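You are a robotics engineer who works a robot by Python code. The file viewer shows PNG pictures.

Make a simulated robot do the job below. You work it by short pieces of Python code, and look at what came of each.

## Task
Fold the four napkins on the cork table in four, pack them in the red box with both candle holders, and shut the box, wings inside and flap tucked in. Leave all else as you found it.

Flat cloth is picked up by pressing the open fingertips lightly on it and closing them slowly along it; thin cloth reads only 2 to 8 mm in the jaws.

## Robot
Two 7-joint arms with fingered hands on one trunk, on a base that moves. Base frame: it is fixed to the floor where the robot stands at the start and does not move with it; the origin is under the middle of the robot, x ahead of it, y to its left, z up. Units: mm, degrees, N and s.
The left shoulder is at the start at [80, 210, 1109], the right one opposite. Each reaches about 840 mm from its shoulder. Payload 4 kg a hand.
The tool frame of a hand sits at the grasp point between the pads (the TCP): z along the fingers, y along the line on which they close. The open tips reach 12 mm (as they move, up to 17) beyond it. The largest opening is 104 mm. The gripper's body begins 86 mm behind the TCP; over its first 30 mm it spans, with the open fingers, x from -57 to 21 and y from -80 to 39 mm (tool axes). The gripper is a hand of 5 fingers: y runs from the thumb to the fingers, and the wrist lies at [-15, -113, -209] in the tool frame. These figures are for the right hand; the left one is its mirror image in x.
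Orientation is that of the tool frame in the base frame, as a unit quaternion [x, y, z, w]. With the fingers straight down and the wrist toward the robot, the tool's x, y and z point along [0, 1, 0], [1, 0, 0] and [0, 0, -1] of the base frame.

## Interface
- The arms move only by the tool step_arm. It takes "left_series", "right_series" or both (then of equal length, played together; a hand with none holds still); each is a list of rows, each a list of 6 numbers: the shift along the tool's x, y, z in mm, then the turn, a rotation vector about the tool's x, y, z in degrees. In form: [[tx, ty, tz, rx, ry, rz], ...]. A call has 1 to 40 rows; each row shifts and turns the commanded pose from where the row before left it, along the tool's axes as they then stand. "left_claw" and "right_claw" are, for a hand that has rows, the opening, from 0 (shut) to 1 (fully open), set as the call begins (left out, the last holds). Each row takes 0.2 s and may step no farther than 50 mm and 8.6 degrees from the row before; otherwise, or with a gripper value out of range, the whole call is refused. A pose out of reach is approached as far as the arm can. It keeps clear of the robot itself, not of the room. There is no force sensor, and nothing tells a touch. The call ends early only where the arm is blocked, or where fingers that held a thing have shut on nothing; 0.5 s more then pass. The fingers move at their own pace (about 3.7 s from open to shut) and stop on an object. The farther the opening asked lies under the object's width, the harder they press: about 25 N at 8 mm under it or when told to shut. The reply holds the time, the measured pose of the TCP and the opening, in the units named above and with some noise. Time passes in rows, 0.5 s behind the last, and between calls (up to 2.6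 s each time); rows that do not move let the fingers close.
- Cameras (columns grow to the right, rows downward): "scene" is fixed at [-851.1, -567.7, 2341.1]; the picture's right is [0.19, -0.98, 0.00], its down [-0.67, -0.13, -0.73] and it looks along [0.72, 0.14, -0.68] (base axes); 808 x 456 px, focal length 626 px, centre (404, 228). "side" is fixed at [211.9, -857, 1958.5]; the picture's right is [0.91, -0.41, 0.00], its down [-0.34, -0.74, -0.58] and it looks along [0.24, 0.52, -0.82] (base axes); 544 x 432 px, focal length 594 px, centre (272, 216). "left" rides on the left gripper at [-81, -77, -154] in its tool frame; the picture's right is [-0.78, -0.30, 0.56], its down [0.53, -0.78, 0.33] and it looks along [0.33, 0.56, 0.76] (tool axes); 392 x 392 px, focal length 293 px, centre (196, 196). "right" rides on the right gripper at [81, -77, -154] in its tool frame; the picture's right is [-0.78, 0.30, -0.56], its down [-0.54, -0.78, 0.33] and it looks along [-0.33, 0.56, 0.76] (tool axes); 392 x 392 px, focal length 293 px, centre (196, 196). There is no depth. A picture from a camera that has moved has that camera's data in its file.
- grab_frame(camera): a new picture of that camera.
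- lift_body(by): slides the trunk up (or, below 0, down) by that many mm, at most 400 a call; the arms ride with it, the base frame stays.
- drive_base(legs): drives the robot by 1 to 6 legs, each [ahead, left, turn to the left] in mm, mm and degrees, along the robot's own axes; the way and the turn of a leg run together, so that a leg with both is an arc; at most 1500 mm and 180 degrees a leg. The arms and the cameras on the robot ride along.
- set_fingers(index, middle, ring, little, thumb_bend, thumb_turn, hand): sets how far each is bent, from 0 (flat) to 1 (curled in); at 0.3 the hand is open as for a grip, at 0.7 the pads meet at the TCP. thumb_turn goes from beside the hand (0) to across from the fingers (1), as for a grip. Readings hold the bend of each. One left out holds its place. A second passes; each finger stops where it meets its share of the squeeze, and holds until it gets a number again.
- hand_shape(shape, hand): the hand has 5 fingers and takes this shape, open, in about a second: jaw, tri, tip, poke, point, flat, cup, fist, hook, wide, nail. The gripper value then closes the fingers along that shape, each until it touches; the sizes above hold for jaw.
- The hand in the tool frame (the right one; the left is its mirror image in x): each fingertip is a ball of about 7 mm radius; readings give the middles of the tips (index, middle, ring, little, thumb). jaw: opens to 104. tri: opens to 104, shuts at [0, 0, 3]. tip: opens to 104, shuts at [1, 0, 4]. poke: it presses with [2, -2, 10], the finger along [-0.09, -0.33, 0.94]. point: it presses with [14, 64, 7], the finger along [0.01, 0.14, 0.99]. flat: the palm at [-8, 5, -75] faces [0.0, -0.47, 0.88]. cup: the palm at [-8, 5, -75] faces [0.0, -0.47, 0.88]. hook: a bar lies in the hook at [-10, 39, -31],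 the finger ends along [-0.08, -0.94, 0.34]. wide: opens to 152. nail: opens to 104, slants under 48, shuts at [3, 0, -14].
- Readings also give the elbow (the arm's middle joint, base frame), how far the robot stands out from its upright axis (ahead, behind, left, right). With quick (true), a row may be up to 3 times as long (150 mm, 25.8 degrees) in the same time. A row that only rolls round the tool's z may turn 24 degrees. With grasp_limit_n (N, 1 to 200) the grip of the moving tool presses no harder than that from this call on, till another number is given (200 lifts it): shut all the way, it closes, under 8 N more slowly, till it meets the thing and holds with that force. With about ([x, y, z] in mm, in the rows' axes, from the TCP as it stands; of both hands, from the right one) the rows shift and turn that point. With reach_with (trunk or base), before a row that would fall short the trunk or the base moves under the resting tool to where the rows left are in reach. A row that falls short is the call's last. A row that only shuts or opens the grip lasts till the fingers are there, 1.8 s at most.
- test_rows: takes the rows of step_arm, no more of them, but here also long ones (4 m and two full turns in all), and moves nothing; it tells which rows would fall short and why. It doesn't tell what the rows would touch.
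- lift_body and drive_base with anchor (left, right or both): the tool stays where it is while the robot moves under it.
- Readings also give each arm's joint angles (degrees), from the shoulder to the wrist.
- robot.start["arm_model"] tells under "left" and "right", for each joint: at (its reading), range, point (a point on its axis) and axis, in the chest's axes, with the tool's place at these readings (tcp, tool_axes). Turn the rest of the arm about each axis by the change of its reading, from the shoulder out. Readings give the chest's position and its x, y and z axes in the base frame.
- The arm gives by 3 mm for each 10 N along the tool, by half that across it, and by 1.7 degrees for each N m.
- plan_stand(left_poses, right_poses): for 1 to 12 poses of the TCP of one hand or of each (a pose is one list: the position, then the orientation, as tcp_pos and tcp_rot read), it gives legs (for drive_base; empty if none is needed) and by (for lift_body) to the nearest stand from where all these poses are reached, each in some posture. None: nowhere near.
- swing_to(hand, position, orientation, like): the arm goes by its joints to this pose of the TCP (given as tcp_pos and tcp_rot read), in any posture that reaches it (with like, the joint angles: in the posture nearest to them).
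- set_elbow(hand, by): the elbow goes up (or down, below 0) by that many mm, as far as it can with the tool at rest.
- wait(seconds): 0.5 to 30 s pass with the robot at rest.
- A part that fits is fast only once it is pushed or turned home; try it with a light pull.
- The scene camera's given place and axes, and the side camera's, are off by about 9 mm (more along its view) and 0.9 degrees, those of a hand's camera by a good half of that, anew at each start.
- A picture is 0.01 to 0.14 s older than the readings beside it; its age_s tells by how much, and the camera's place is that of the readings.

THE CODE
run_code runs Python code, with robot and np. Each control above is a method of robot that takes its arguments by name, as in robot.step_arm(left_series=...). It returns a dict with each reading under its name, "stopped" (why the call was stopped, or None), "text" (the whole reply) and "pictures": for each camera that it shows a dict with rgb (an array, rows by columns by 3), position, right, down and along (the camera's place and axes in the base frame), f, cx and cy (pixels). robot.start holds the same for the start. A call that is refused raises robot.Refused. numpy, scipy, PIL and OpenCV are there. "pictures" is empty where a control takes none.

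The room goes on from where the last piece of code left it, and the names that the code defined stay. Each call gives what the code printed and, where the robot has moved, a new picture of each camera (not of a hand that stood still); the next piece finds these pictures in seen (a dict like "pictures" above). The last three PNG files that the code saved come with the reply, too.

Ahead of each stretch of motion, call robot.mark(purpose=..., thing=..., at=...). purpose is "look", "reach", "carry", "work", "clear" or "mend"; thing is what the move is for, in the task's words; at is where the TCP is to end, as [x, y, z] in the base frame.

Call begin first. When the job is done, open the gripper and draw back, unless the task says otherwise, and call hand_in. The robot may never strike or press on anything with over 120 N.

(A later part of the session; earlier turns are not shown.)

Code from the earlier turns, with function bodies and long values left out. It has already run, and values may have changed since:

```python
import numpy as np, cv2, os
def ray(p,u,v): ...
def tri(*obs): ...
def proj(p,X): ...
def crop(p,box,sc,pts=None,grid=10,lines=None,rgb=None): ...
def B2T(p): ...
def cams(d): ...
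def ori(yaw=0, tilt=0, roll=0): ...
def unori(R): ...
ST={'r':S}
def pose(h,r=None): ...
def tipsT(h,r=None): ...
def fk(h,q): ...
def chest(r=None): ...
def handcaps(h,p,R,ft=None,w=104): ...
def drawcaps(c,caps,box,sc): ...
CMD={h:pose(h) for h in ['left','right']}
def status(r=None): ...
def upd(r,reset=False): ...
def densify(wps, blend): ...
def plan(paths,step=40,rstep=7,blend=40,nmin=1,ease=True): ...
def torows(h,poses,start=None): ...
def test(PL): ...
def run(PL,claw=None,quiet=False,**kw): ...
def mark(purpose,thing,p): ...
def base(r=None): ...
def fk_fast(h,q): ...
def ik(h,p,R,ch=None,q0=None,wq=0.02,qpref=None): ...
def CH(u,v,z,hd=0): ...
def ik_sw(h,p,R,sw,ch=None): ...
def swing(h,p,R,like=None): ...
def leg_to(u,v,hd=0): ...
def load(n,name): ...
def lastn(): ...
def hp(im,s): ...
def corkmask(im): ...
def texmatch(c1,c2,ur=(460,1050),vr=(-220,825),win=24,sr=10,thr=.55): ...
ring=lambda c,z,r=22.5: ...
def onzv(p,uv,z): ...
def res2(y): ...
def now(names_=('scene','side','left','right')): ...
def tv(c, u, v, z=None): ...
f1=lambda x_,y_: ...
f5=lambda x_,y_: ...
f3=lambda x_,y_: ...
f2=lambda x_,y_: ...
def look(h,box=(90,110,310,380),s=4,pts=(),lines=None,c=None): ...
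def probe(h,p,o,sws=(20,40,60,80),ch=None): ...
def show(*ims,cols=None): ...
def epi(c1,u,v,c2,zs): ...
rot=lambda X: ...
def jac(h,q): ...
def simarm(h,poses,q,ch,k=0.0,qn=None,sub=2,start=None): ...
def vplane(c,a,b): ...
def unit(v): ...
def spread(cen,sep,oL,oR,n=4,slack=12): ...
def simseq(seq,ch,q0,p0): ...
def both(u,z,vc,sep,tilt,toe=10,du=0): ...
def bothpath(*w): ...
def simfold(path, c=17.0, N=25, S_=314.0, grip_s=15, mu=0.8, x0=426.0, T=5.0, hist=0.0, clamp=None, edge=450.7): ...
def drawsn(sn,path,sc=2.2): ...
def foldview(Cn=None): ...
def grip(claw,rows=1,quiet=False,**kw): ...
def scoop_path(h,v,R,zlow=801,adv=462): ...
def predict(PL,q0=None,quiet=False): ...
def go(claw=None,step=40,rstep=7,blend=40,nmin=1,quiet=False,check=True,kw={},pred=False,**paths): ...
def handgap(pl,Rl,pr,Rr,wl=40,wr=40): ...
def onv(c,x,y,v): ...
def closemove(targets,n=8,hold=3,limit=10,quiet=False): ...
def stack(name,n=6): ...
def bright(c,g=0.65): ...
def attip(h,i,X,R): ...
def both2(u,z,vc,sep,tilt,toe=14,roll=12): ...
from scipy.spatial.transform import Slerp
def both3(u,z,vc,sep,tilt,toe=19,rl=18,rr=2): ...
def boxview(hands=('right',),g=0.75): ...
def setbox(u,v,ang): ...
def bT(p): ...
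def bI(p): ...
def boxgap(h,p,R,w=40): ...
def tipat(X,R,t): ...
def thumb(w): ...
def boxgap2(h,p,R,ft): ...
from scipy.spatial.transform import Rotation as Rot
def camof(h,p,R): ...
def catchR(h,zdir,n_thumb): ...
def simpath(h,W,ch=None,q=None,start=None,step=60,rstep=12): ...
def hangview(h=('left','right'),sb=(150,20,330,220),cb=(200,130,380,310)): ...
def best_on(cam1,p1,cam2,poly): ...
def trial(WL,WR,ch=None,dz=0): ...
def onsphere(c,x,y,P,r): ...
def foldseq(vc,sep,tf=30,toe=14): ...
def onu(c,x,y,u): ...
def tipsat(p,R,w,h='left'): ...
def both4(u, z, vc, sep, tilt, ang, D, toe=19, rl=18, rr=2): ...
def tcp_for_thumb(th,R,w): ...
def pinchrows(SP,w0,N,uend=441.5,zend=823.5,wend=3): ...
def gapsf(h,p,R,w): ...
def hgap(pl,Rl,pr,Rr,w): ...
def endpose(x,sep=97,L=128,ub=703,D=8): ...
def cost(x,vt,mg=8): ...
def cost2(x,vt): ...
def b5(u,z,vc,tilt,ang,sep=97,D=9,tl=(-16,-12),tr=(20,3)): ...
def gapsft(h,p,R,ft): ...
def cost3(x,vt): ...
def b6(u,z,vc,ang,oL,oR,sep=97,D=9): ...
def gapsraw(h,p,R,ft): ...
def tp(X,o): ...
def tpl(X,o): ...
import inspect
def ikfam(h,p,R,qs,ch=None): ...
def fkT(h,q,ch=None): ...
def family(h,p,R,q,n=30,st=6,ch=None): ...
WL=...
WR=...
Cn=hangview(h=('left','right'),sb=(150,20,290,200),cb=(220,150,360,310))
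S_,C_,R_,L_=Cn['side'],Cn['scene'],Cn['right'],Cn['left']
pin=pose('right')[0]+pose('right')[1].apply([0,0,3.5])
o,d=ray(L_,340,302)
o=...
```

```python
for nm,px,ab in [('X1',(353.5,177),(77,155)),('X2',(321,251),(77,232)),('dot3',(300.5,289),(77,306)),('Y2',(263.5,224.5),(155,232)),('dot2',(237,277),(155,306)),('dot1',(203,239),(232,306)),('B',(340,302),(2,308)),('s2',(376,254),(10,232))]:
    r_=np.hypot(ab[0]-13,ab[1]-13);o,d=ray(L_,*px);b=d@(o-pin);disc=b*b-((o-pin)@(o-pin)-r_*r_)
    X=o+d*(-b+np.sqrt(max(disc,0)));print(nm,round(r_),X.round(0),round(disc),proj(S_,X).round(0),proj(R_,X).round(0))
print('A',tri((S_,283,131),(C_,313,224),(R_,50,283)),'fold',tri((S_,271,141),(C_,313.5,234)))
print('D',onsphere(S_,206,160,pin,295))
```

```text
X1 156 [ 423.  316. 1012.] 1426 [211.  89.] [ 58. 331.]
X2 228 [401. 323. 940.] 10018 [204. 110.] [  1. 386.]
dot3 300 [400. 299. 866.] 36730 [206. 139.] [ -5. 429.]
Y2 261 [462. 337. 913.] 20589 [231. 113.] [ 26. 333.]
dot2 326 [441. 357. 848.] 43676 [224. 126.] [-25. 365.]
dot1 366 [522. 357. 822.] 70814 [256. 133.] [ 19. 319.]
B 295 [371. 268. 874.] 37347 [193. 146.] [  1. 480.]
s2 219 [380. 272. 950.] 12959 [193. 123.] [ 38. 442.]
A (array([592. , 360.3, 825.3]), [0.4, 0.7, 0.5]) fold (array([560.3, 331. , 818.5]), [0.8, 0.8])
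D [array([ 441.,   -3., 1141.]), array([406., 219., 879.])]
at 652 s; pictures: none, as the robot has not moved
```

```python
mark('carry','white napkin',(470,425,1178))
WR=[((425,360,1172),ori(-5,33,-12)),((470,425,1178),ori(-22,36,-25))]
WL=[((385,520,975),ori(-8,15,-55)),((375,585,975),ori(2,14,-55))]
go(left=WL,right=WR,pred=True,step=22,rstep=5)
robot.wait(seconds=0.7)
Cn=hangview(h=('left','right'),sb=(170,0,310,180),cb=(210,130,350,290))
```

```text
pred left q [ 99  15 -61 112  73 -79   8] elb [-10. 602. 904.] counter gap 169 table/box gap 371 margins [  8  81  81  35  89  36 161] max j6 -70 min j2 15
 pred right q [ -37   78  -45   60  -34 -115   38] elb [ 259.  279. 1118.] counter gap 567 table/box gap 130 margins [ 70  46 101  26 130   0 134] max j6 -112 min j2 59
t=655.8 stopped=None base [-63. 327.] hd 0.3 chest z 1197
  left [372.4 585.8 976.2] [  1.5  14.3 -54.9] w 35.9 err [-2.6  0.8  1.2] elb [  3. 581. 900.] q [ 89  12 -48 112  71 -84   6]
  right [ 470.9  424.3 1178.5] [-21.8  35.6 -24.8] w 0.0 err [ 0.9 -0.7  0.5] elb [ 229.  301. 1092.] q [ -43   73  -29   60  -50 -110   32]
at 657 s; pictures: scene, right, left, side, v250.png
```

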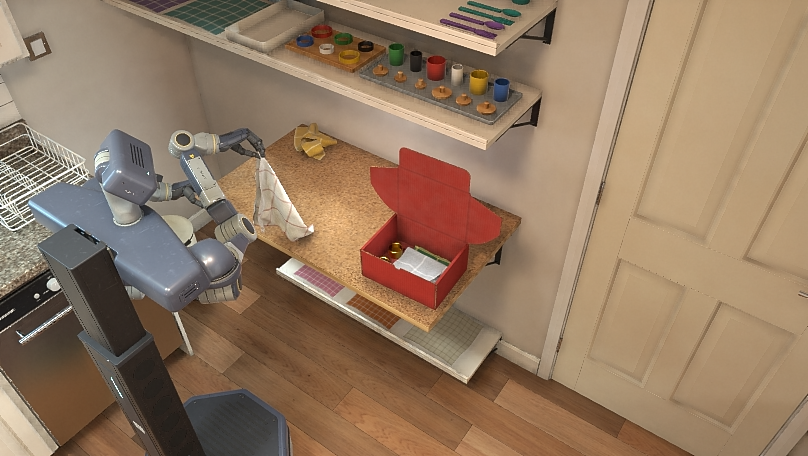

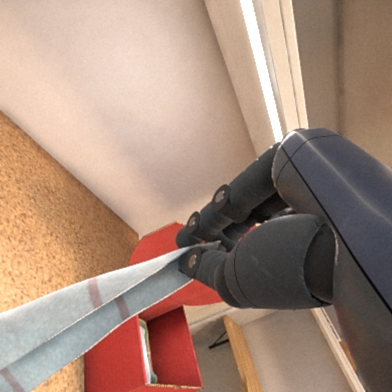

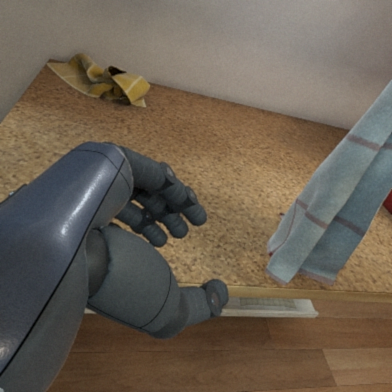

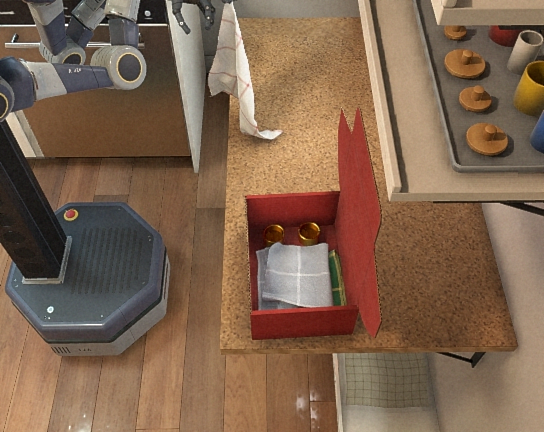

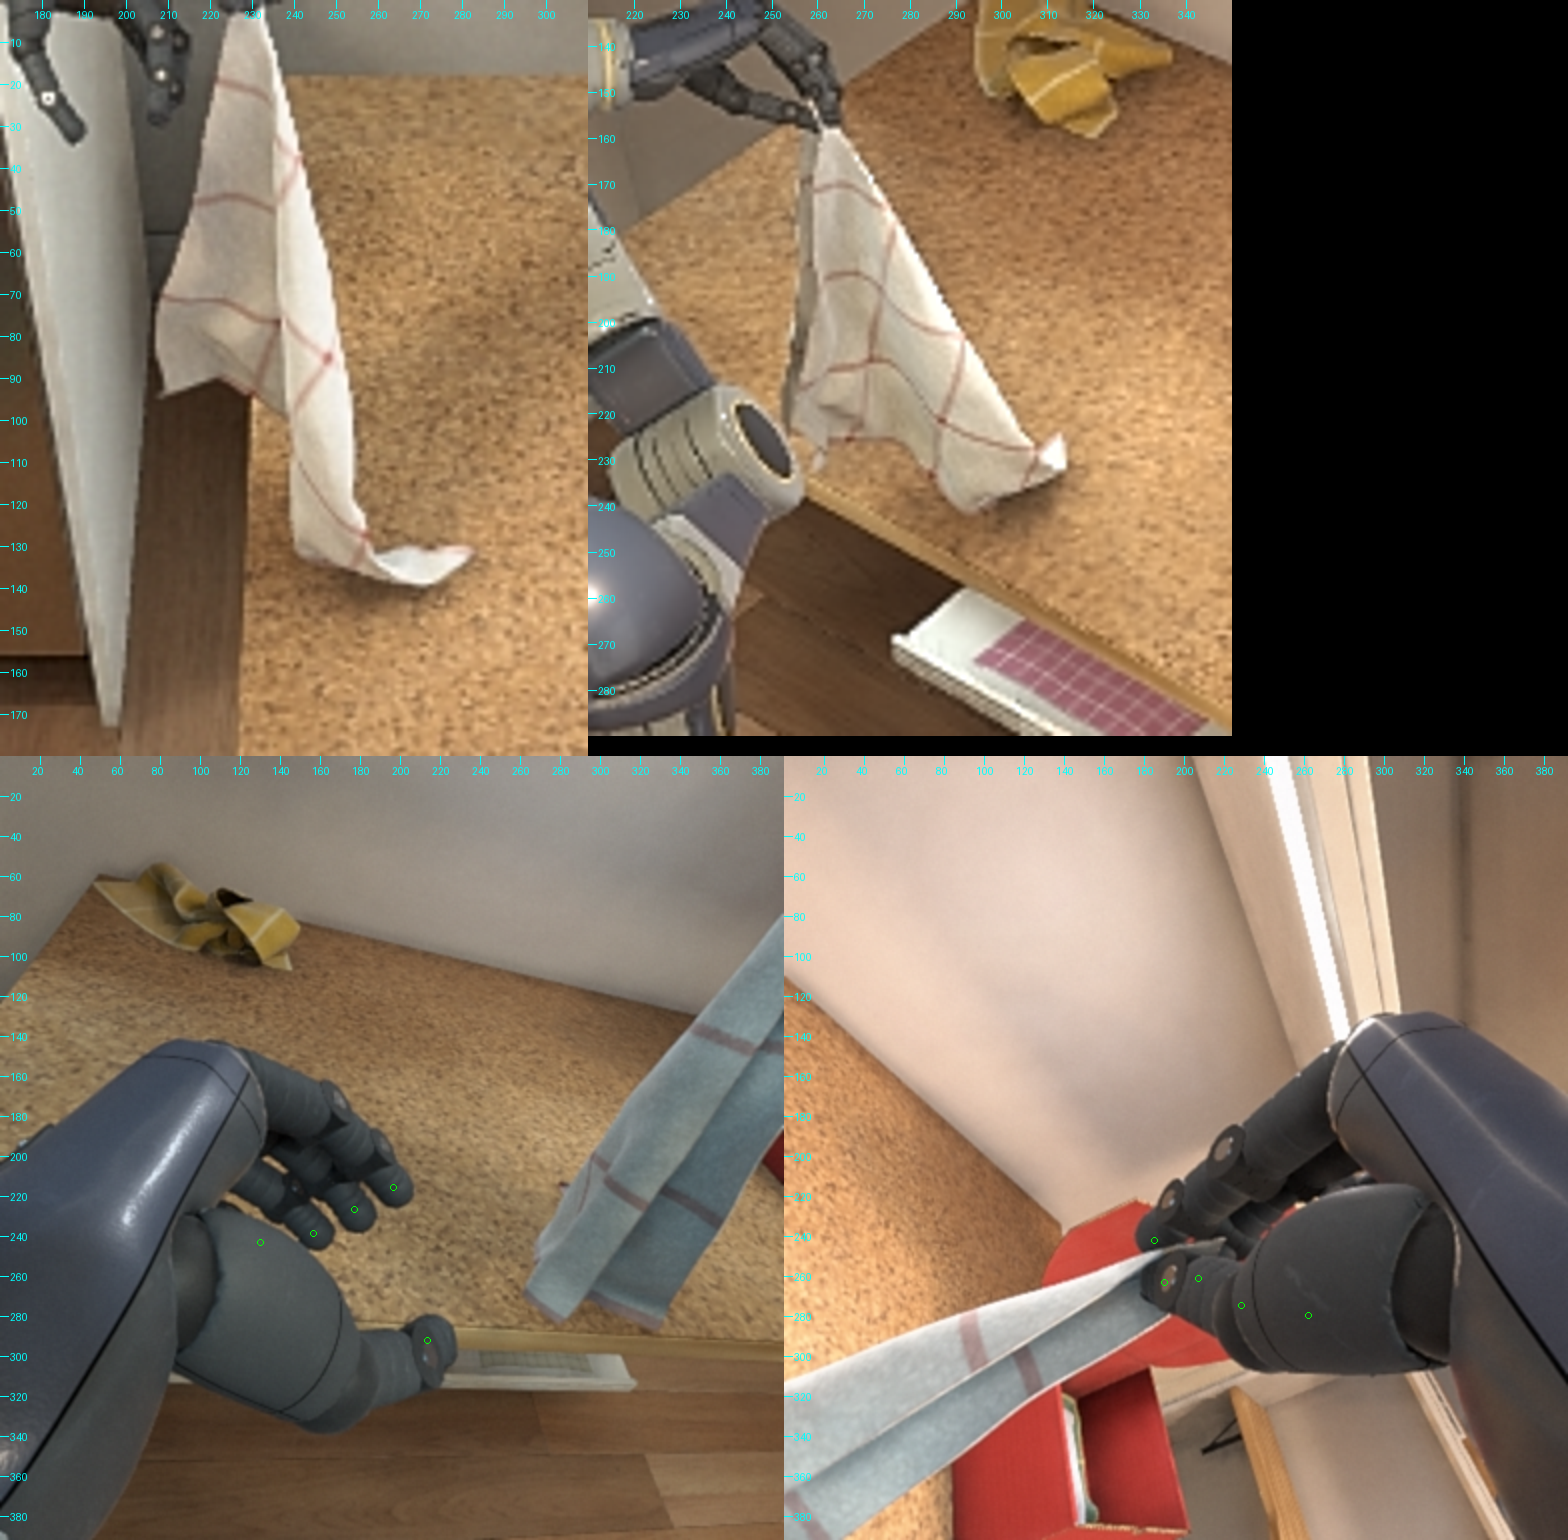

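```python
S_,C_,R_,L_=Cn['side'],Cn['scene'],Cn['right'],Cn['left']
pin=pose('right')[0]+pose('right')[1].apply([0,0,3.5])
print('D',tri((S_,208.5,94),(C_,259,232),(L_,330,284)))
X=onsphere(L_,281,283,pin,295);print('B',X,[ (proj(C_,x).round(0),proj(S_,x).round(0)) for x in X])
X=onsphere(L_,262,268,pin,298);print('Bb',X,[ (proj(C_,x).round(0),proj(S_,x).round(0)) for x in X])
show(crop(S_,(195,40,265,120),9),crop(C_,(240,180,300,245),11),crop(bright(L_,.8),(240,170,380,300),5,grid=20))
```

```text
D (array([402.3, 417.4, 903.1]), [1.9, 2.1, 1.0])
B [array([ 274.,  626., 1096.]), array([409., 465., 891.])] [(array([173., 184.]), array([153., -24.])), (array([252., 228.]), array([212.,  84.]))]
Bb [array([ 273.,  630., 1100.]), array([429., 479., 886.])] [(array([171., 183.]), array([152., -27.])), (array([253., 224.]), array([220.,  82.]))]
at 657 s; pictures: v251.png
```

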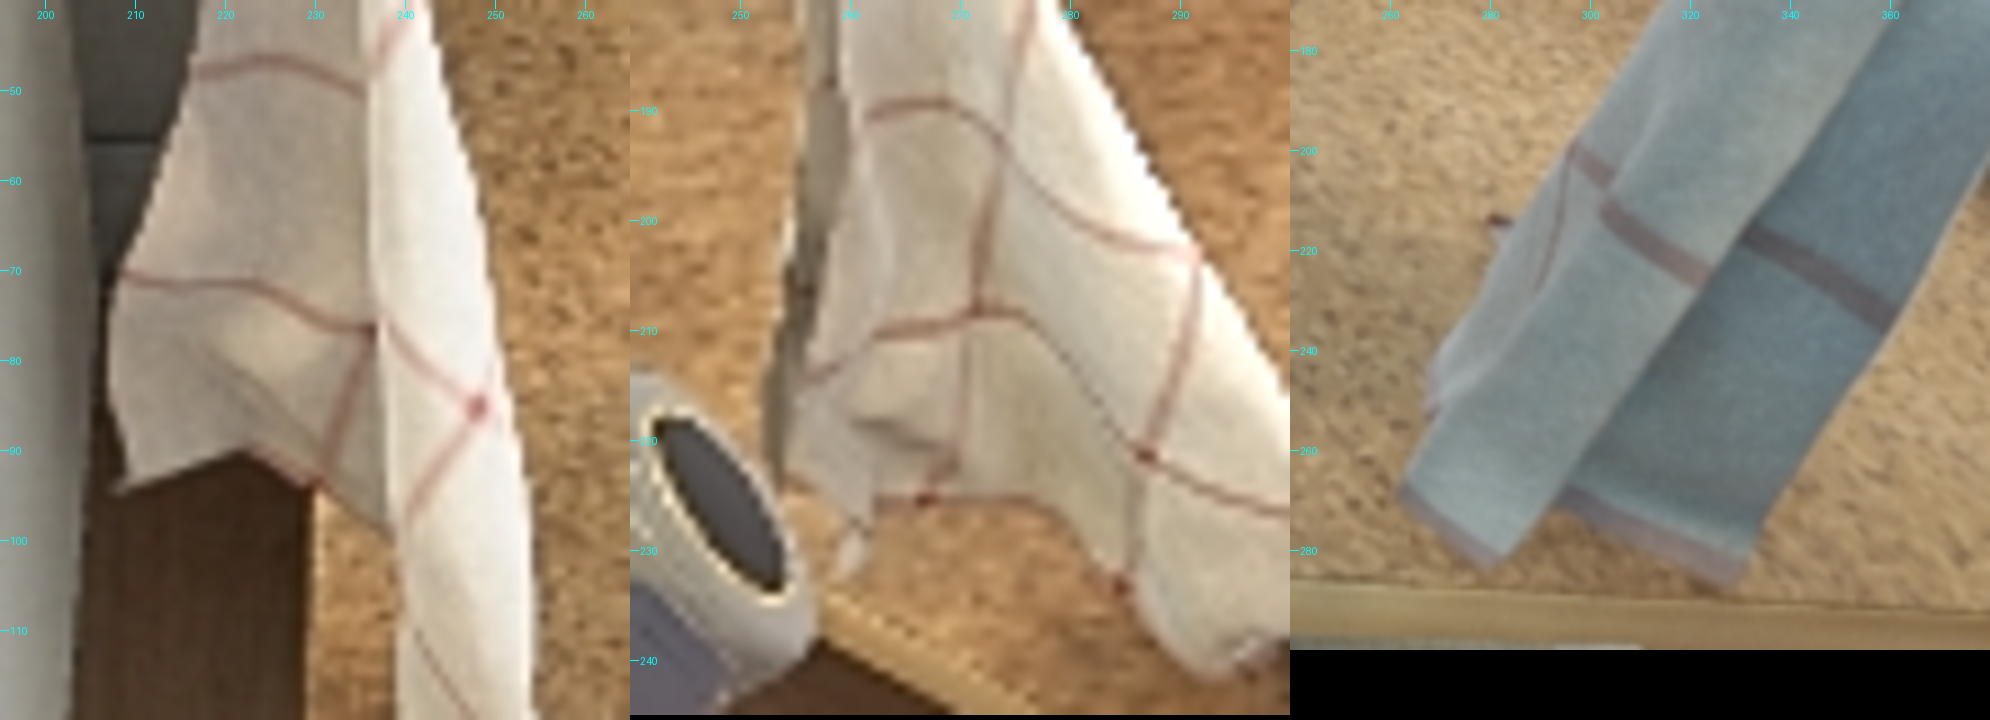

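```python
print(tri((L_,281,283),(C_,253,223.3)))
for p,o in [((545,435,1190),(-25,36,-25)),((545,420,1190),(-32,38,-25)),((530,420,1190),(-38,42,-20)),((560,410,1195),(-35,40,-25))]:
    Qs,E,mg,err=simpath('right',[(p,ori(*o))]);print(p,o,Qs[-1].round(0).astype(int),E[-1].round(0),mg.round(0).astype(int),round(err,1),'wrist',fkT('right',Qs[-1])[2][5].round(0))
def catchL(hd,el):
    a=np.radians(hd);zd=np.array([np.cos(a)*np.cos(np.radians(el)),np.sin(a)*np.cos(np.radians(el)),-np.sin(np.radians(el))]);return catchR('left',zd,[np.sin(a),-np.cos(a),0])
for p,hd,el in [((500,490,915),-45,30),((500,490,915),-30,30),((500,490,915),-15,30),((420,475,905),-10,30),((420,475,905),10,30)]:
    R=catchL(hd,el);qa,e,err=ikfam('left',np.array(p,float),R,[20,40,-50,100,20,-80,50]);print('##',p,hd,unori(R).round(0))
    for i,q,e in family('left',np.array(p,float),R,qa,n=9,st=10)[::3]: print(i,q.round(0).astype(int),e.round(0))
```

```text
(array([413.9, 467.1, 897.9]), [7.9, 7.9])
(545, 435, 1190) (-25, 36, -25) [-44  84 -26  34 -48 -98  41] [ 237.  318. 1149.] [ 63  40 120  32 115  10 131] 0.0 wrist [ 363.  553. 1289.]
(545, 420, 1190) (-32, 38, -25) [ -45   86  -26   28  -51 -101   45] [ 236.  321. 1158.] [ 62  38 119  26 113   9 127] 0.0 wrist [ 374.  558. 1282.]
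(530, 420, 1190) (-38, 42, -20) [ -46   85  -28   29  -54 -104   51] [ 232.  325. 1151.] [ 61  39 119  27 110   7 121] 0.0 wrist [ 361.  568. 1270.]
(560, 410, 1195) (-35, 40, -25) [-44  89 -27  22 -52 -99  48] [ 238.  322. 1172.] [ 63  35 119  20 112  10 124] 0.0 wrist [ 392.  556. 1281.]
## (500, 490, 915) -45 [ 45.   0. -60.]
-8 [ -8   2   9 106   7 -42  63] [  7. 535. 896.]
-5 [ 13   2 -12 106   7 -42  64] [  7. 539. 896.]
-2 [ 34   2 -34 106   7 -42  65] [  7. 543. 896.]
0 [ 48   3 -48 106   6 -41  66] [  7. 547. 896.]
3 [ 68   5 -70 106   5 -41  70] [  7. 561. 897.]
6 [ 79  14 -88 106   2 -41  85] [ 12. 613. 905.]
## (500, 490, 915) -30 [ 60.   0. -60.]
-8 [-11   1   0 106 -28 -47 100] [  6. 539. 896.]
-5 [ 10   2 -21 106 -28 -47 101] [  6. 542. 896.]
-2 [ 31   2 -43 106 -28 -47 102] [  7. 546. 896.]
0 [ 45   3 -57 106 -29 -48 103] [  8. 551. 896.]
3 [ 64   6 -79 106 -29 -50 108] [ 13. 572. 898.]
6 [ 67  21 -94 106 -27 -57 124] [ 42. 646. 917.]
## (500, 490, 915) -15 [ 75.   0. -60.]
-8 [ -9   6 -14 102 -50 -63 125] [ 32. 539. 896.]
-5 [ 11   7 -36 102 -48 -65 126] [ 37. 553. 897.]
-2 [ 30  11 -58 102 -46 -69 130] [ 48. 574. 899.]
0 [ 40  16 -73 102 -43 -72 134] [ 63. 601. 906.]
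3 [ 46  30 -90 102 -33 -82 146] [109. 660. 937.]
6 [  43   47 -102  102  -21  -89  161] [167. 704. 995.]
## (420, 475, 905) -10 [ 80.   0. -60.]
-6 [  80  -64  -58  109 -106  -10  126] [ -46.  269. 1077.]
-3 [ 72 -52 -64 109 -89 -24 119] [ -74.  314. 1017.]
0 [ 61 -34 -70 109 -79 -43 123] [-83. 392. 953.]
2 [ 53 -23 -71 109 -73 -54 127] [-72. 450. 923.]
5 [ 34 -10 -62 109 -66 -67 132] [-45. 516. 903.]
8 [ 12  -6 -44 109 -63 -72 135] [-30. 541. 899.]
## (420, 475, 905) 10 [100.  -0. -60.]
-8 [  85  -66  -67   96 -138  -39  161] [ -26.  263. 1082.]
-5 [  80  -54  -76   96 -118  -49  150] [ -44.  299. 1024.]
-2 [  77  -39  -88   96 -101  -63  144] [-44. 357. 964.]
0 [ 78 -29 -98  96 -91 -73 143] [-31. 402. 933.]
3 [  87  -17 -117   96  -80  -85  144] [ -4. 457. 907.]
6 [ 104  -12 -140   96  -74  -92  145] [ 17. 488. 900.]
at 657 s; pictures: none, as the robot has not moved
```

```python
mark('reach','white napkin',(500,495,915))
WR=[((538,424,1190),ori(-30,38,-24))]
WL=[((440,590,965),catchL(-55,32))]
go(left=WL,right=WR,pred=True,step=18,rstep=5)
robot.wait(seconds=0.7)
Cn={k:stack(k,4) for k in ('side','scene','left')};S_,C_,L_=Cn['side'],Cn['scene'],Cn['left']
show(crop(S_,(205,0,305,150),6),crop(C_,(240,150,330,250),8),crop(bright(L_,.8),(170,100,392,330),3,grid=20))
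```

```text
pred left q [ 80  10 -52 114  46 -65  34] elb [  9. 579. 898.] counter gap 225 table/box gap 376 margins [ 19  76  95  33  95  34 138] max j6 -65 min j2 10
 pred right q [ -44   84  -27   34  -50 -101   43] elb [ 237.  318. 1146.] counter gap 535 table/box gap 279 margins [ 63  40 118  32 114   6 129] max j6 -101 min j2 73
t=659.4 stopped=None base [-63. 327.] hd 0.3 chest z 1197
  left [437.6 589.8 965.9] [ 34.7   0.5 -58.3] w 35.9 err [-2.4 -0.2  0.9] elb [  8. 568. 898.] q [ 80   9 -50 114  46 -66  33]
  right [ 539.7  423.5 1189.9] [-29.7  37.9 -24.1] w 0.0 err [ 1.7 -0.5 -0.1] elb [ 236.  315. 1147.] q [ -44   84  -27   34  -50 -101   43]
at 660 s; pictures: scene, right, left, side, v252.png
```

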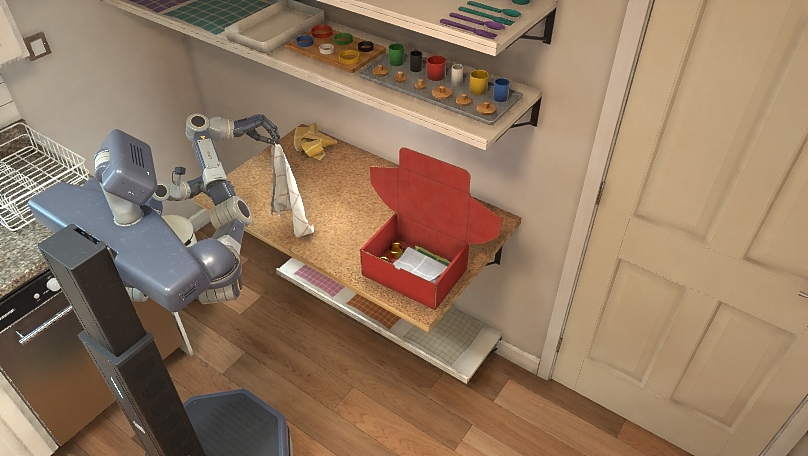

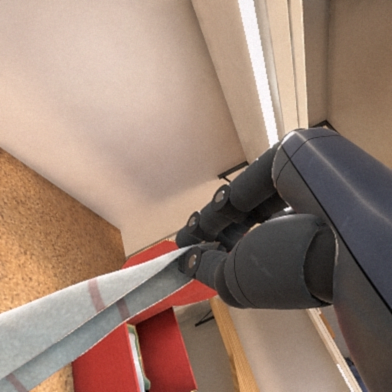

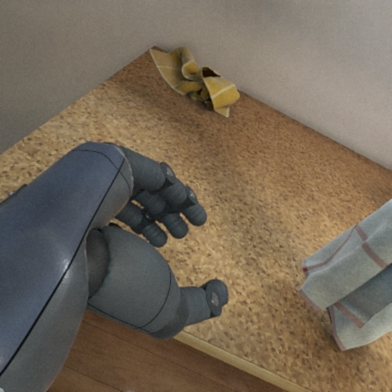

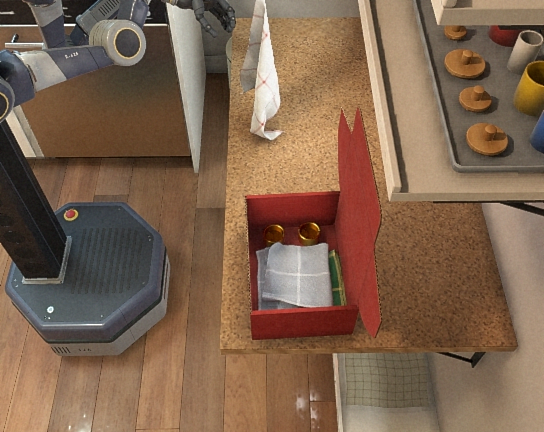

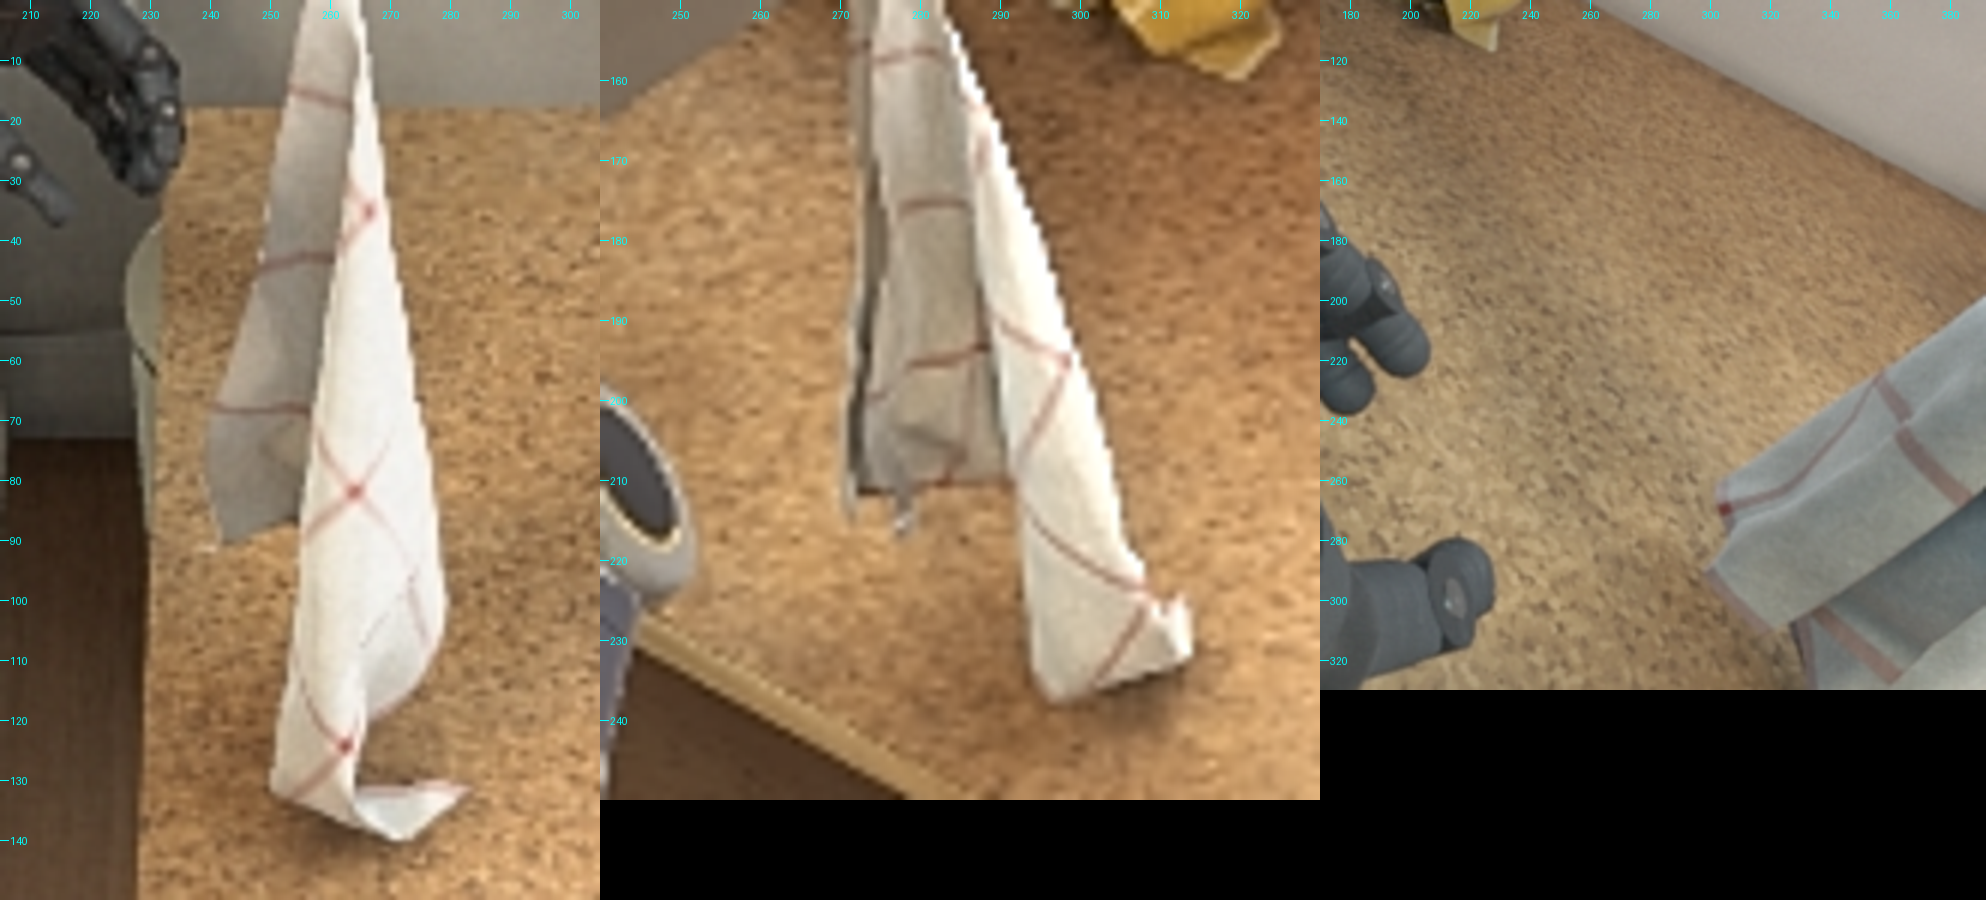

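```python
pin=pose('right')[0]+pose('right')[1].apply([0,0,3.5])
print('B',tri((L_,319.5,311),(C_,271.3,215)))
print('D',tri((L_,360.5,328),(C_,277.5,217),(S_,240.5,91.5)))
for nm,px,r_ in [('B',(319.5,311),287),('turn',(298.5,291),290),('turn2',(305,278),292),('dot',(305,269.5),297),('s_edge',(385,269),212),('s_turn',(363,245),215),('X2',(356,224),222)]:
    X=onsphere(L_,*px,pin,r_)[1];print(nm,X,proj(C_,X).round(0),proj(S_,X).round(0))
show(crop(bright(L_,.8),(280,200,392,370),6,grid=10),crop(C_,(262,180,300,225),20))
```

```text
B (array([487.5, 447.7, 899.9]), [0.7, 0.7])
D (array([483.7, 413.2, 911.5]), [2.3, 0.9, 1.7])
B [480. 455. 909.] [268. 214.] [239.  81.]
turn [492. 476. 907.] [266. 210.] [244.  76.]
turn2 [516. 463. 899.] [274. 209.] [253.  82.]
dot [533. 459. 893.] [278. 208.] [260.  85.]
s_edge [479. 461. 989.] [263. 195.] [237.  55.]
s_turn [502. 469. 981.] [266. 193.] [247.  55.]
X2 [542. 458. 968.] [277. 190.] [263.  62.]
at 660 s; pictures: v253.png
```

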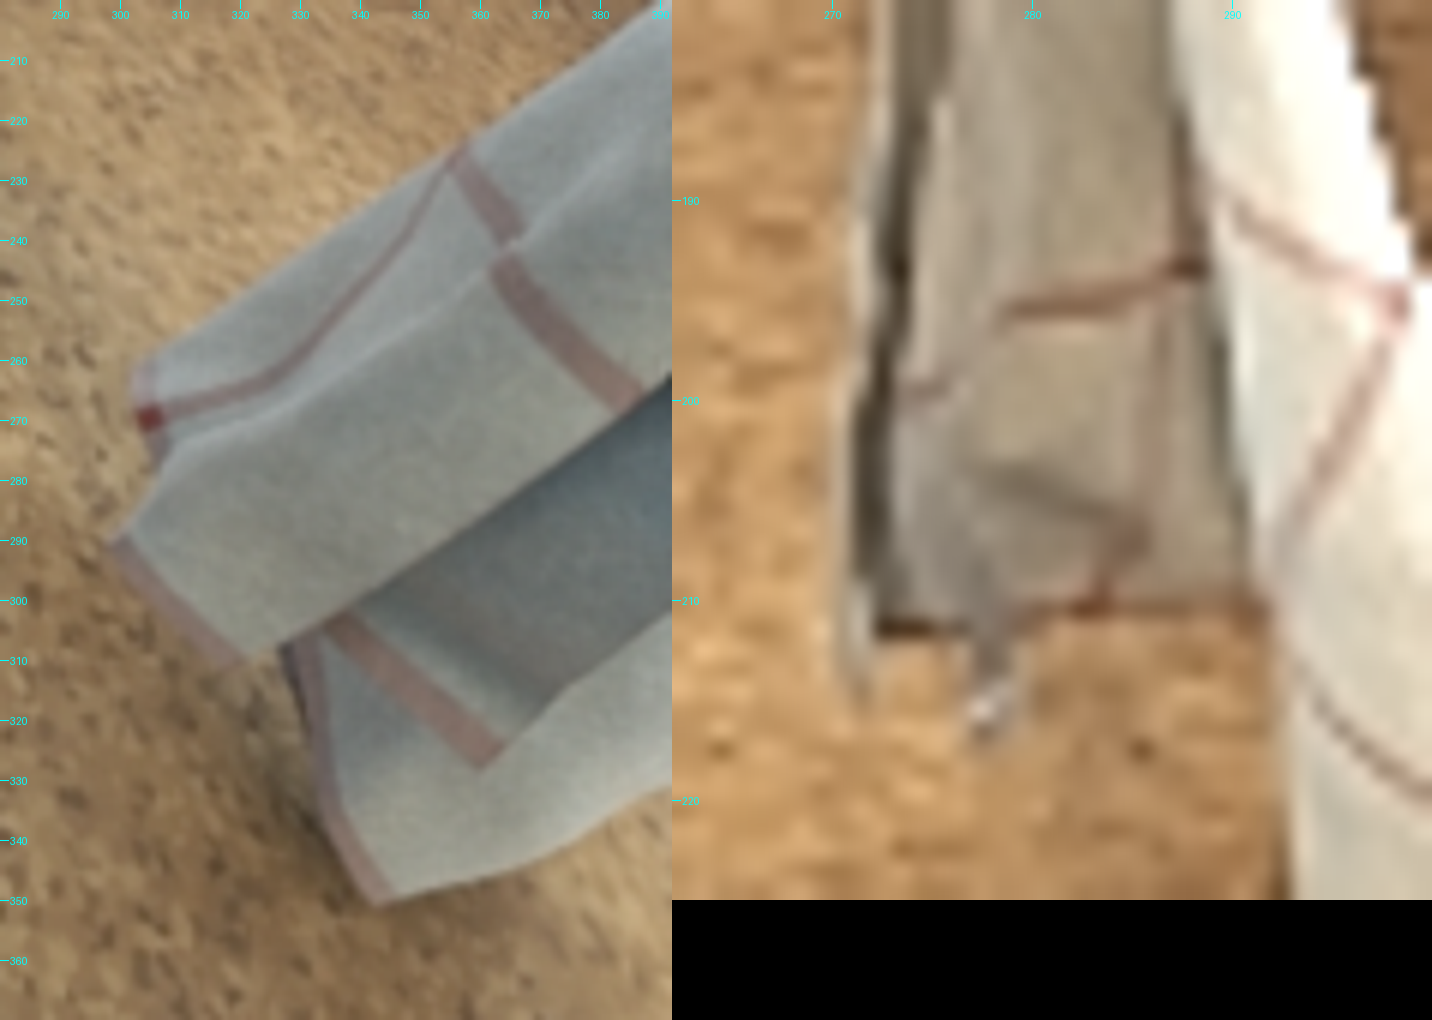

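```python
q0={h:ST['r'][h+'_joint angles'] for h in CMD};p0=dict(CMD)
PR=fkT('right',q0['right'])[2];print('right joints',[p.round(0) for p in PR])
for hd,el in [(0,30),(0,42),(-8,38)]:
    R=catchL(hd,el);P=np.array([499,457,914.])-R.apply([0,0,3.5]);pre=P-R.apply([0,0,55])
    qa,e,err=ikfam('left',P,R,[30,20,-60,100,-45,-80,140]);print('##',hd,el,unori(R).round(0),'wrist',(P+R.apply([15,-113,-209])).round(0),'cam',camof('left',P,R)['position'].round(0))
    for i,q,e in family('left',P,R,qa,n=7,st=10)[::3]: print(i,q.round(0).astype(int),e.round(0))
    simseq([('turn',dict(left=[((490,590,965),catchL(-25,el)),((470,520,960),catchL(hd,el)),(pre,R)])),('in',dict(left=[(P,R)]))],chest(),q0,p0)
```

```text
right joints [array([  19.,  118., 1268.]), array([  19.,  118., 1198.]), array([  83.,  180., 1188.]), array([ 237.,  319., 1147.]), array([ 268.,  394., 1202.]), array([ 361.,  556., 1284.]), array([ 416.,  516., 1267.])]
## 0 30 [ 90.  -0. -60.] wrist [ 307.  344. 1007.] cam [ 403.  380. 1063.]
-6 [-22  17 -15  90 -60 -86 141] [ 84. 516. 904.]
-3 [ -4  20 -38  90 -54 -91 145] [105. 543. 909.]
0 [ 10  26 -60  90 -45 -98 150] [137. 576. 923.]
2 [  16   33  -73   90  -36 -103  156] [166. 601. 942.]
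5 [  20   46  -89   90  -19 -109  168] [215. 629. 988.]
turn     left  q [  14   22  -65  101  -49 -105  145] elb [117 580 916] minz 896 maxv 596 marg [ 29  70  82  30 115  10  27] j6max -53 j2min 4
in       left  q [ 11  27 -62  90 -43 -99 151] elb [141 580 925] minz 920 maxv 580 marg [ 94  91  83  51 118  13  21] j6max -99 j2min 25
## 0 42 [ 90.  -0. -48.] wrist [ 331.  344. 1045.] cam [ 436.  380. 1080.]
-6 [-22  23 -12  89 -52 -95 128] [113. 502. 913.]
-3 [  -6   26  -35   89  -44 -100  133] [136. 536. 920.]
0 [   7   33  -56   89  -32 -106  141] [168. 573. 938.]
2 [  13   40  -68   89  -23 -109  148] [195. 598. 960.]
5 [  17   52  -84   89   -5 -113  161] [ 236.  626. 1009.]
turn     left  q [   8   32  -57  100  -35 -115  136] elb [163 573 935] minz 898 maxv 614 marg [ 30  75  89  30 123   0  36] j6max -62 j2min 9
in       left  q [   7   33  -56   89  -33 -106  141] elb [168 572 938] minz 936 maxv 573 marg [ 99  91  91  52 130   5  31] j6max -106 j2min 32
## -8 38 [ 82.   0. -52.] wrist [ 308.  370. 1033.] cam [ 415.  391. 1075.]
-6 [-17  17 -16  96 -50 -84 126] [ 84. 522. 903.]
-3 [  1  19 -38  96 -45 -89 130] [103. 550. 908.]
0 [ 15  26 -60  96 -37 -95 137] [132. 587. 923.]
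2 [ 22  34 -73  96 -29 -99 143] [160. 615. 943.]
5 [  25   47  -88   96  -13 -104  157] [209. 650. 993.]
turn     left  q [  18   23  -63  107  -40 -102  131] elb [115 587 916] minz 898 maxv 600 marg [ 30  74  84  30 124  13  41] j6max -60 j2min 8
in       left  q [ 16  26 -60  96 -37 -95 137] elb [133 587 923] minz 919 maxv 588 marg [ 90  90  86  45 125  17  35] j6max -95 j2min 24
at 660 s; pictures: none, as the robot has not moved
```

```python
R=catchL(-2,31);P=np.array([499,457,914.])-R.apply([0,0,3.5]);pre=P-R.apply([0,0,48])
mark('reach','white napkin',P)
go(left=[((488,588,965),catchL(-27,31)),((462,520,955),R),(pre,R)],claw={'left':0.31},pred=True,step=[35,35,22],blend=30)
Cn={k:stack(k,4) for k in ('side','scene','left')};S_,C_,L2=Cn['side'],Cn['scene'],Cn['left']
show(crop(S_,(205,20,285,120),8),crop(C_,(240,170,310,240),9),look('left',(130,170,330,370),3.6,pts=[(487.5,447.7,900),(483.7,413.2,911.5)],c=bright(L2,.8)))
```

```text
pred left q [  16   22  -66  102  -47 -102  144] elb [115. 583. 915.] counter gap 216 table/box gap 277 margins [ 29  70  81  30 116  13  28] max j6 -54 min j2 4
t=663.3 stopped=None base [-63. 327.] hd 0.3 chest z 1197
  left [452.6 458.5 941. ] [ 88.1  -0.2 -59.1] w 33.4 err [-2.3 -0.   0.5] elb [107. 580. 914.] q [  17   21  -66  103  -48 -102  143]
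  right [ 539.7  423.4 1189.8] [-29.7  37.9 -24.1] w 0.0 err [ 1.7 -0.6 -0.2] elb [ 236.  315. 1148.] q [ -44   84  -27   34  -50 -101   43]
at 663 s; pictures: scene, left, side, v254.png
```

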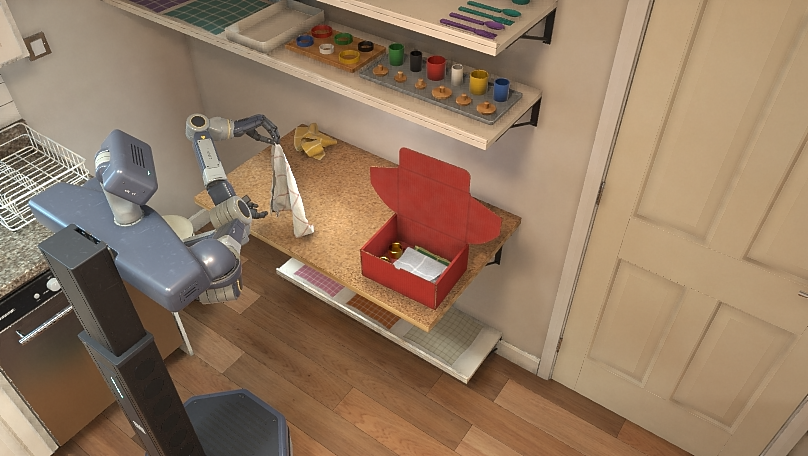

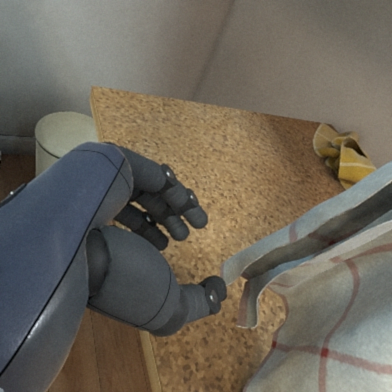

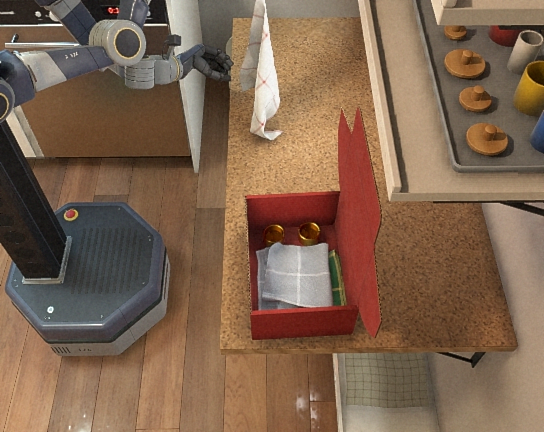

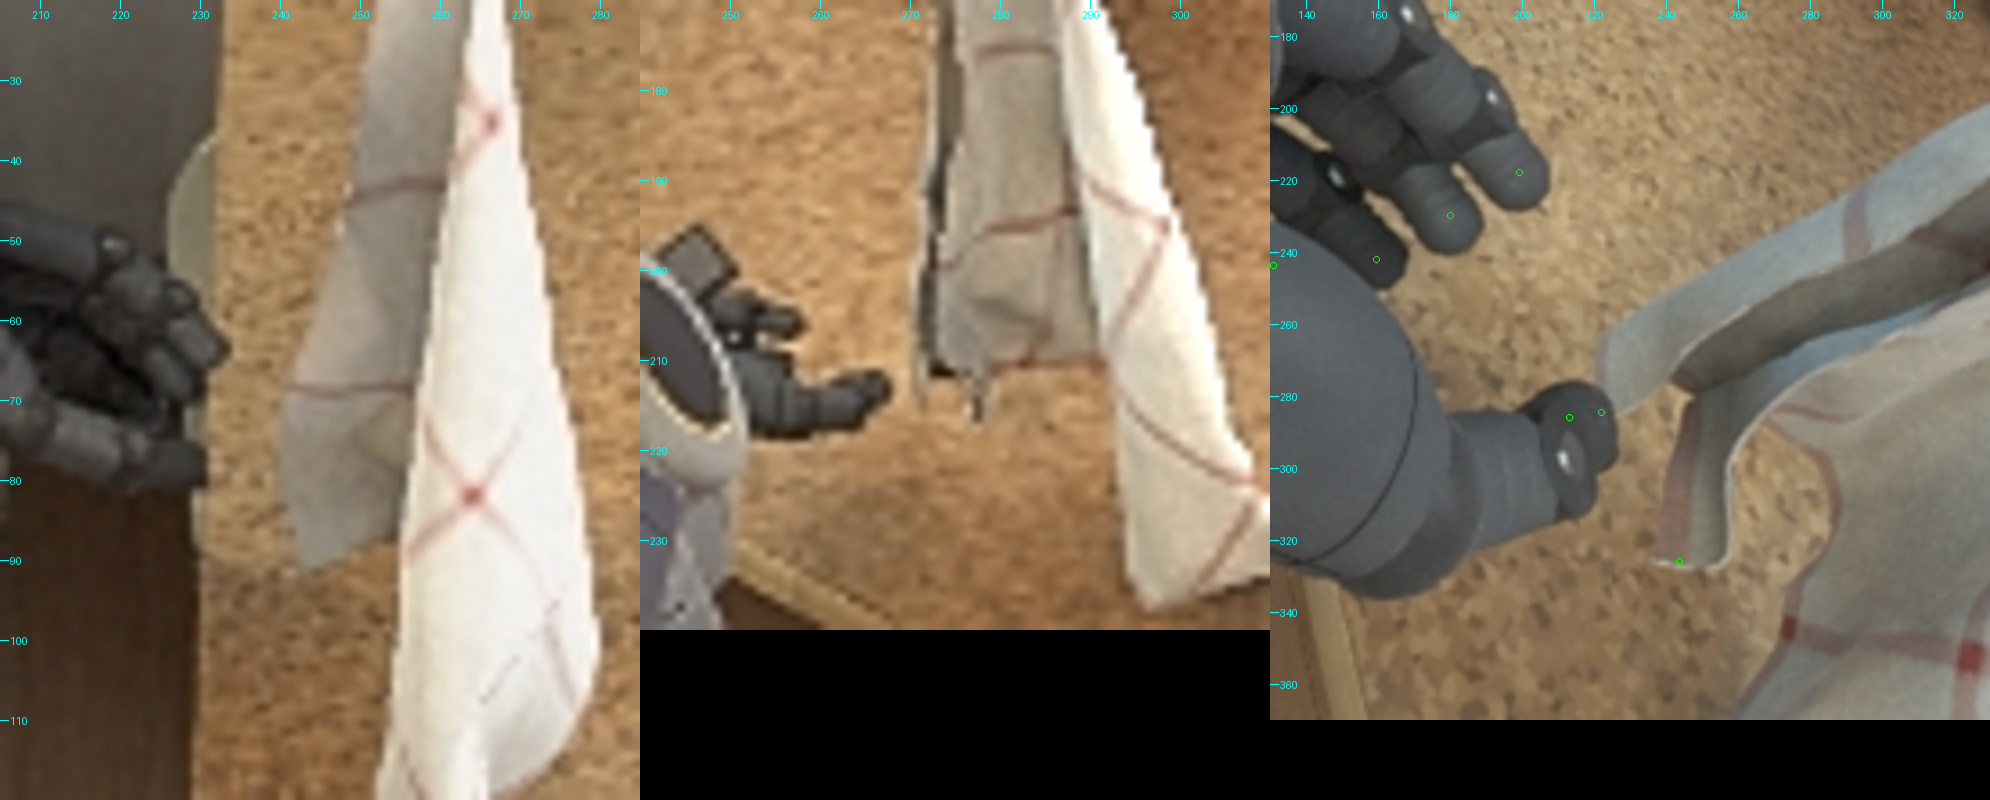

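```python
print('turn',tri((L_,298.5,291),(L2,221.5,264)))
print('stripe edge',tri((L_,385,269),(L2,292.5,241.5)))
print('stripe turn',tri((L_,363,245),(L2,293,224)))
for px in [(244,283),(241,305),(256,300),(265,284)]:
    print(px,onsphere(L2,*px,pin,283)[1],onsphere(L2,*px,pin,270)[1])
print(tipsat(P,R,33.4).round(1))
```

```text
turn (array([500.5, 467.3, 893.7]), [1.2, 1.2])
stripe edge (array([498.2, 441.3, 972.8]), [0.2, 0.2])
stripe turn (array([515.4, 456.7, 968.8]), [1.7, 1.7])
(244, 283) [502. 443. 908.] [490. 438. 923.]
(241, 305) [490. 427. 909.] [479. 424. 925.]
(256, 300) [507. 429. 907.] [495. 425. 921.]
(265, 284) [523. 439. 906.] [511. 435. 919.]
[[503.8 480.5 918.6]
 [495.  480.9 904.1]
 [498.1 432.3 914. ]]
at 663 s; pictures: none, as the robot has not moved
```

```python
P=np.array([502,460,913.])-R.apply([0,0,3.5])
go(left=[(P-R.apply([0,0,12])+[0,-1,0],R),(P,R)],step=14,blend=5)
c=stack('left',3);i1=look('left',(130,170,330,370),4,c=bright(c,.8))
show(i1)
```

```text
t=665.0 stopped=None base [-63. 327.] hd 0.3 chest z 1197
  left [497.  459.5 916.2] [ 88.   -0.2 -59.2] w 33.4 err [-2.  -0.6  1.4] elb [131. 583. 923.] q [ 15  26 -64  93 -43 -96 148]
  right [ 539.7  423.5 1189.8] [-29.7  37.9 -24.1] w 0.0 err [ 1.7 -0.5 -0.2] elb [ 236.  315. 1148.] q [ -44   84  -27   34  -50 -101   43]
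at 665 s; pictures: scene, left, side, v255.png
```

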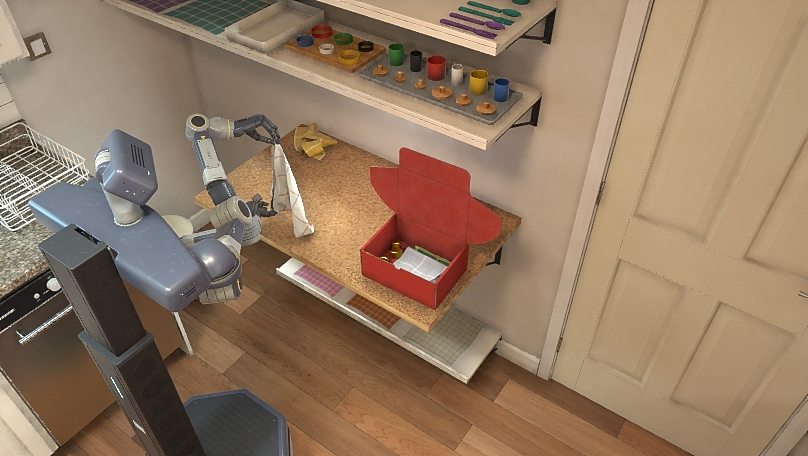

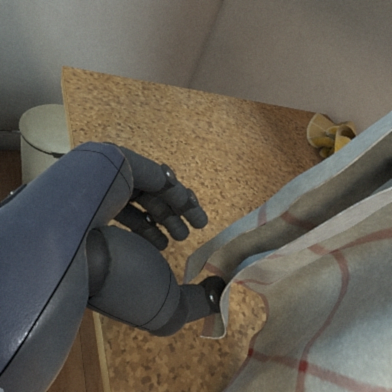

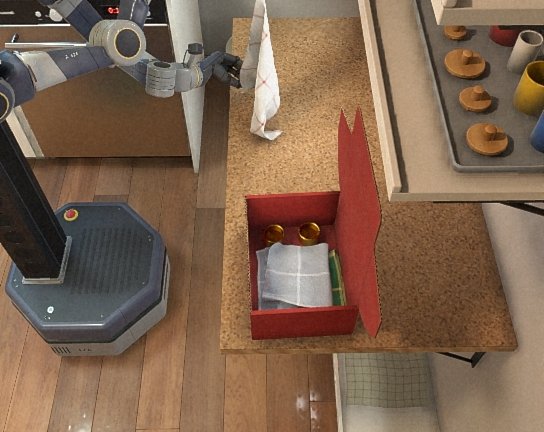

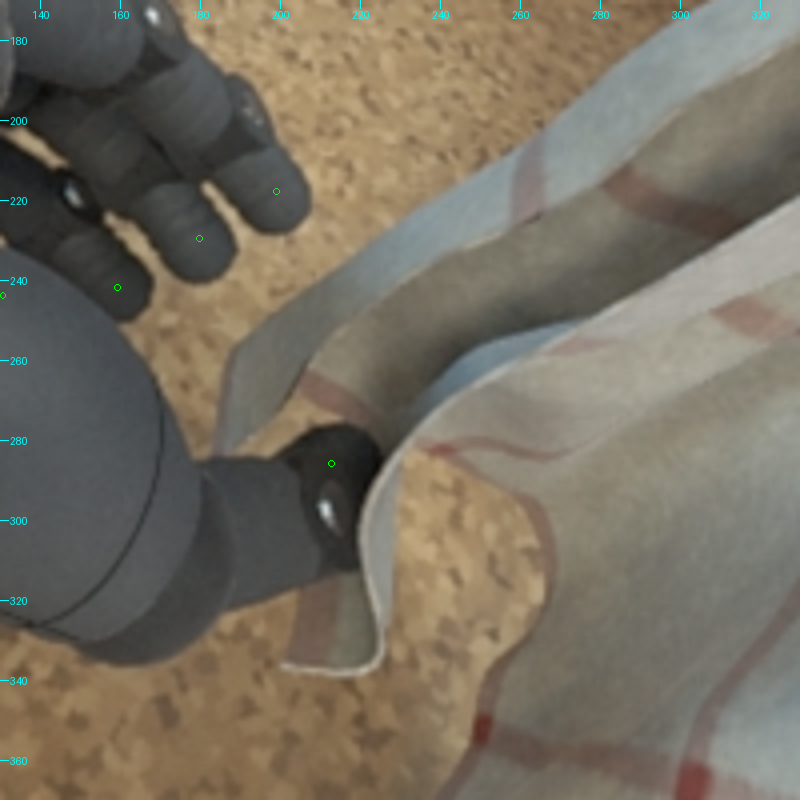

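```python
closemove({'left':(P+[0.5,1,-1],R)},n=5,hold=3,limit=10)
c=stack('left',3);show(look('left',(130,170,330,370),4.5,c=bright(c,.8)))
```

```text
t=668.5 stopped=None base [-63. 327.] hd 0.3 chest z 1197
  left [497.8 460.9 914.8] [ 88.   -0.2 -59.2] w 0.0 err [-1.7 -0.2  1. ] elb [131. 584. 923.] q [ 15  26 -64  92 -43 -96 148]
  right [ 539.7  423.5 1189.8] [-29.7  37.9 -24.1] w 0.0 err [ 1.7 -0.5 -0.2] elb [ 236.  315. 1148.] q [ -44   84  -27   34  -50 -101   43]
at 669 s; pictures: scene, left, side, v256.png
```

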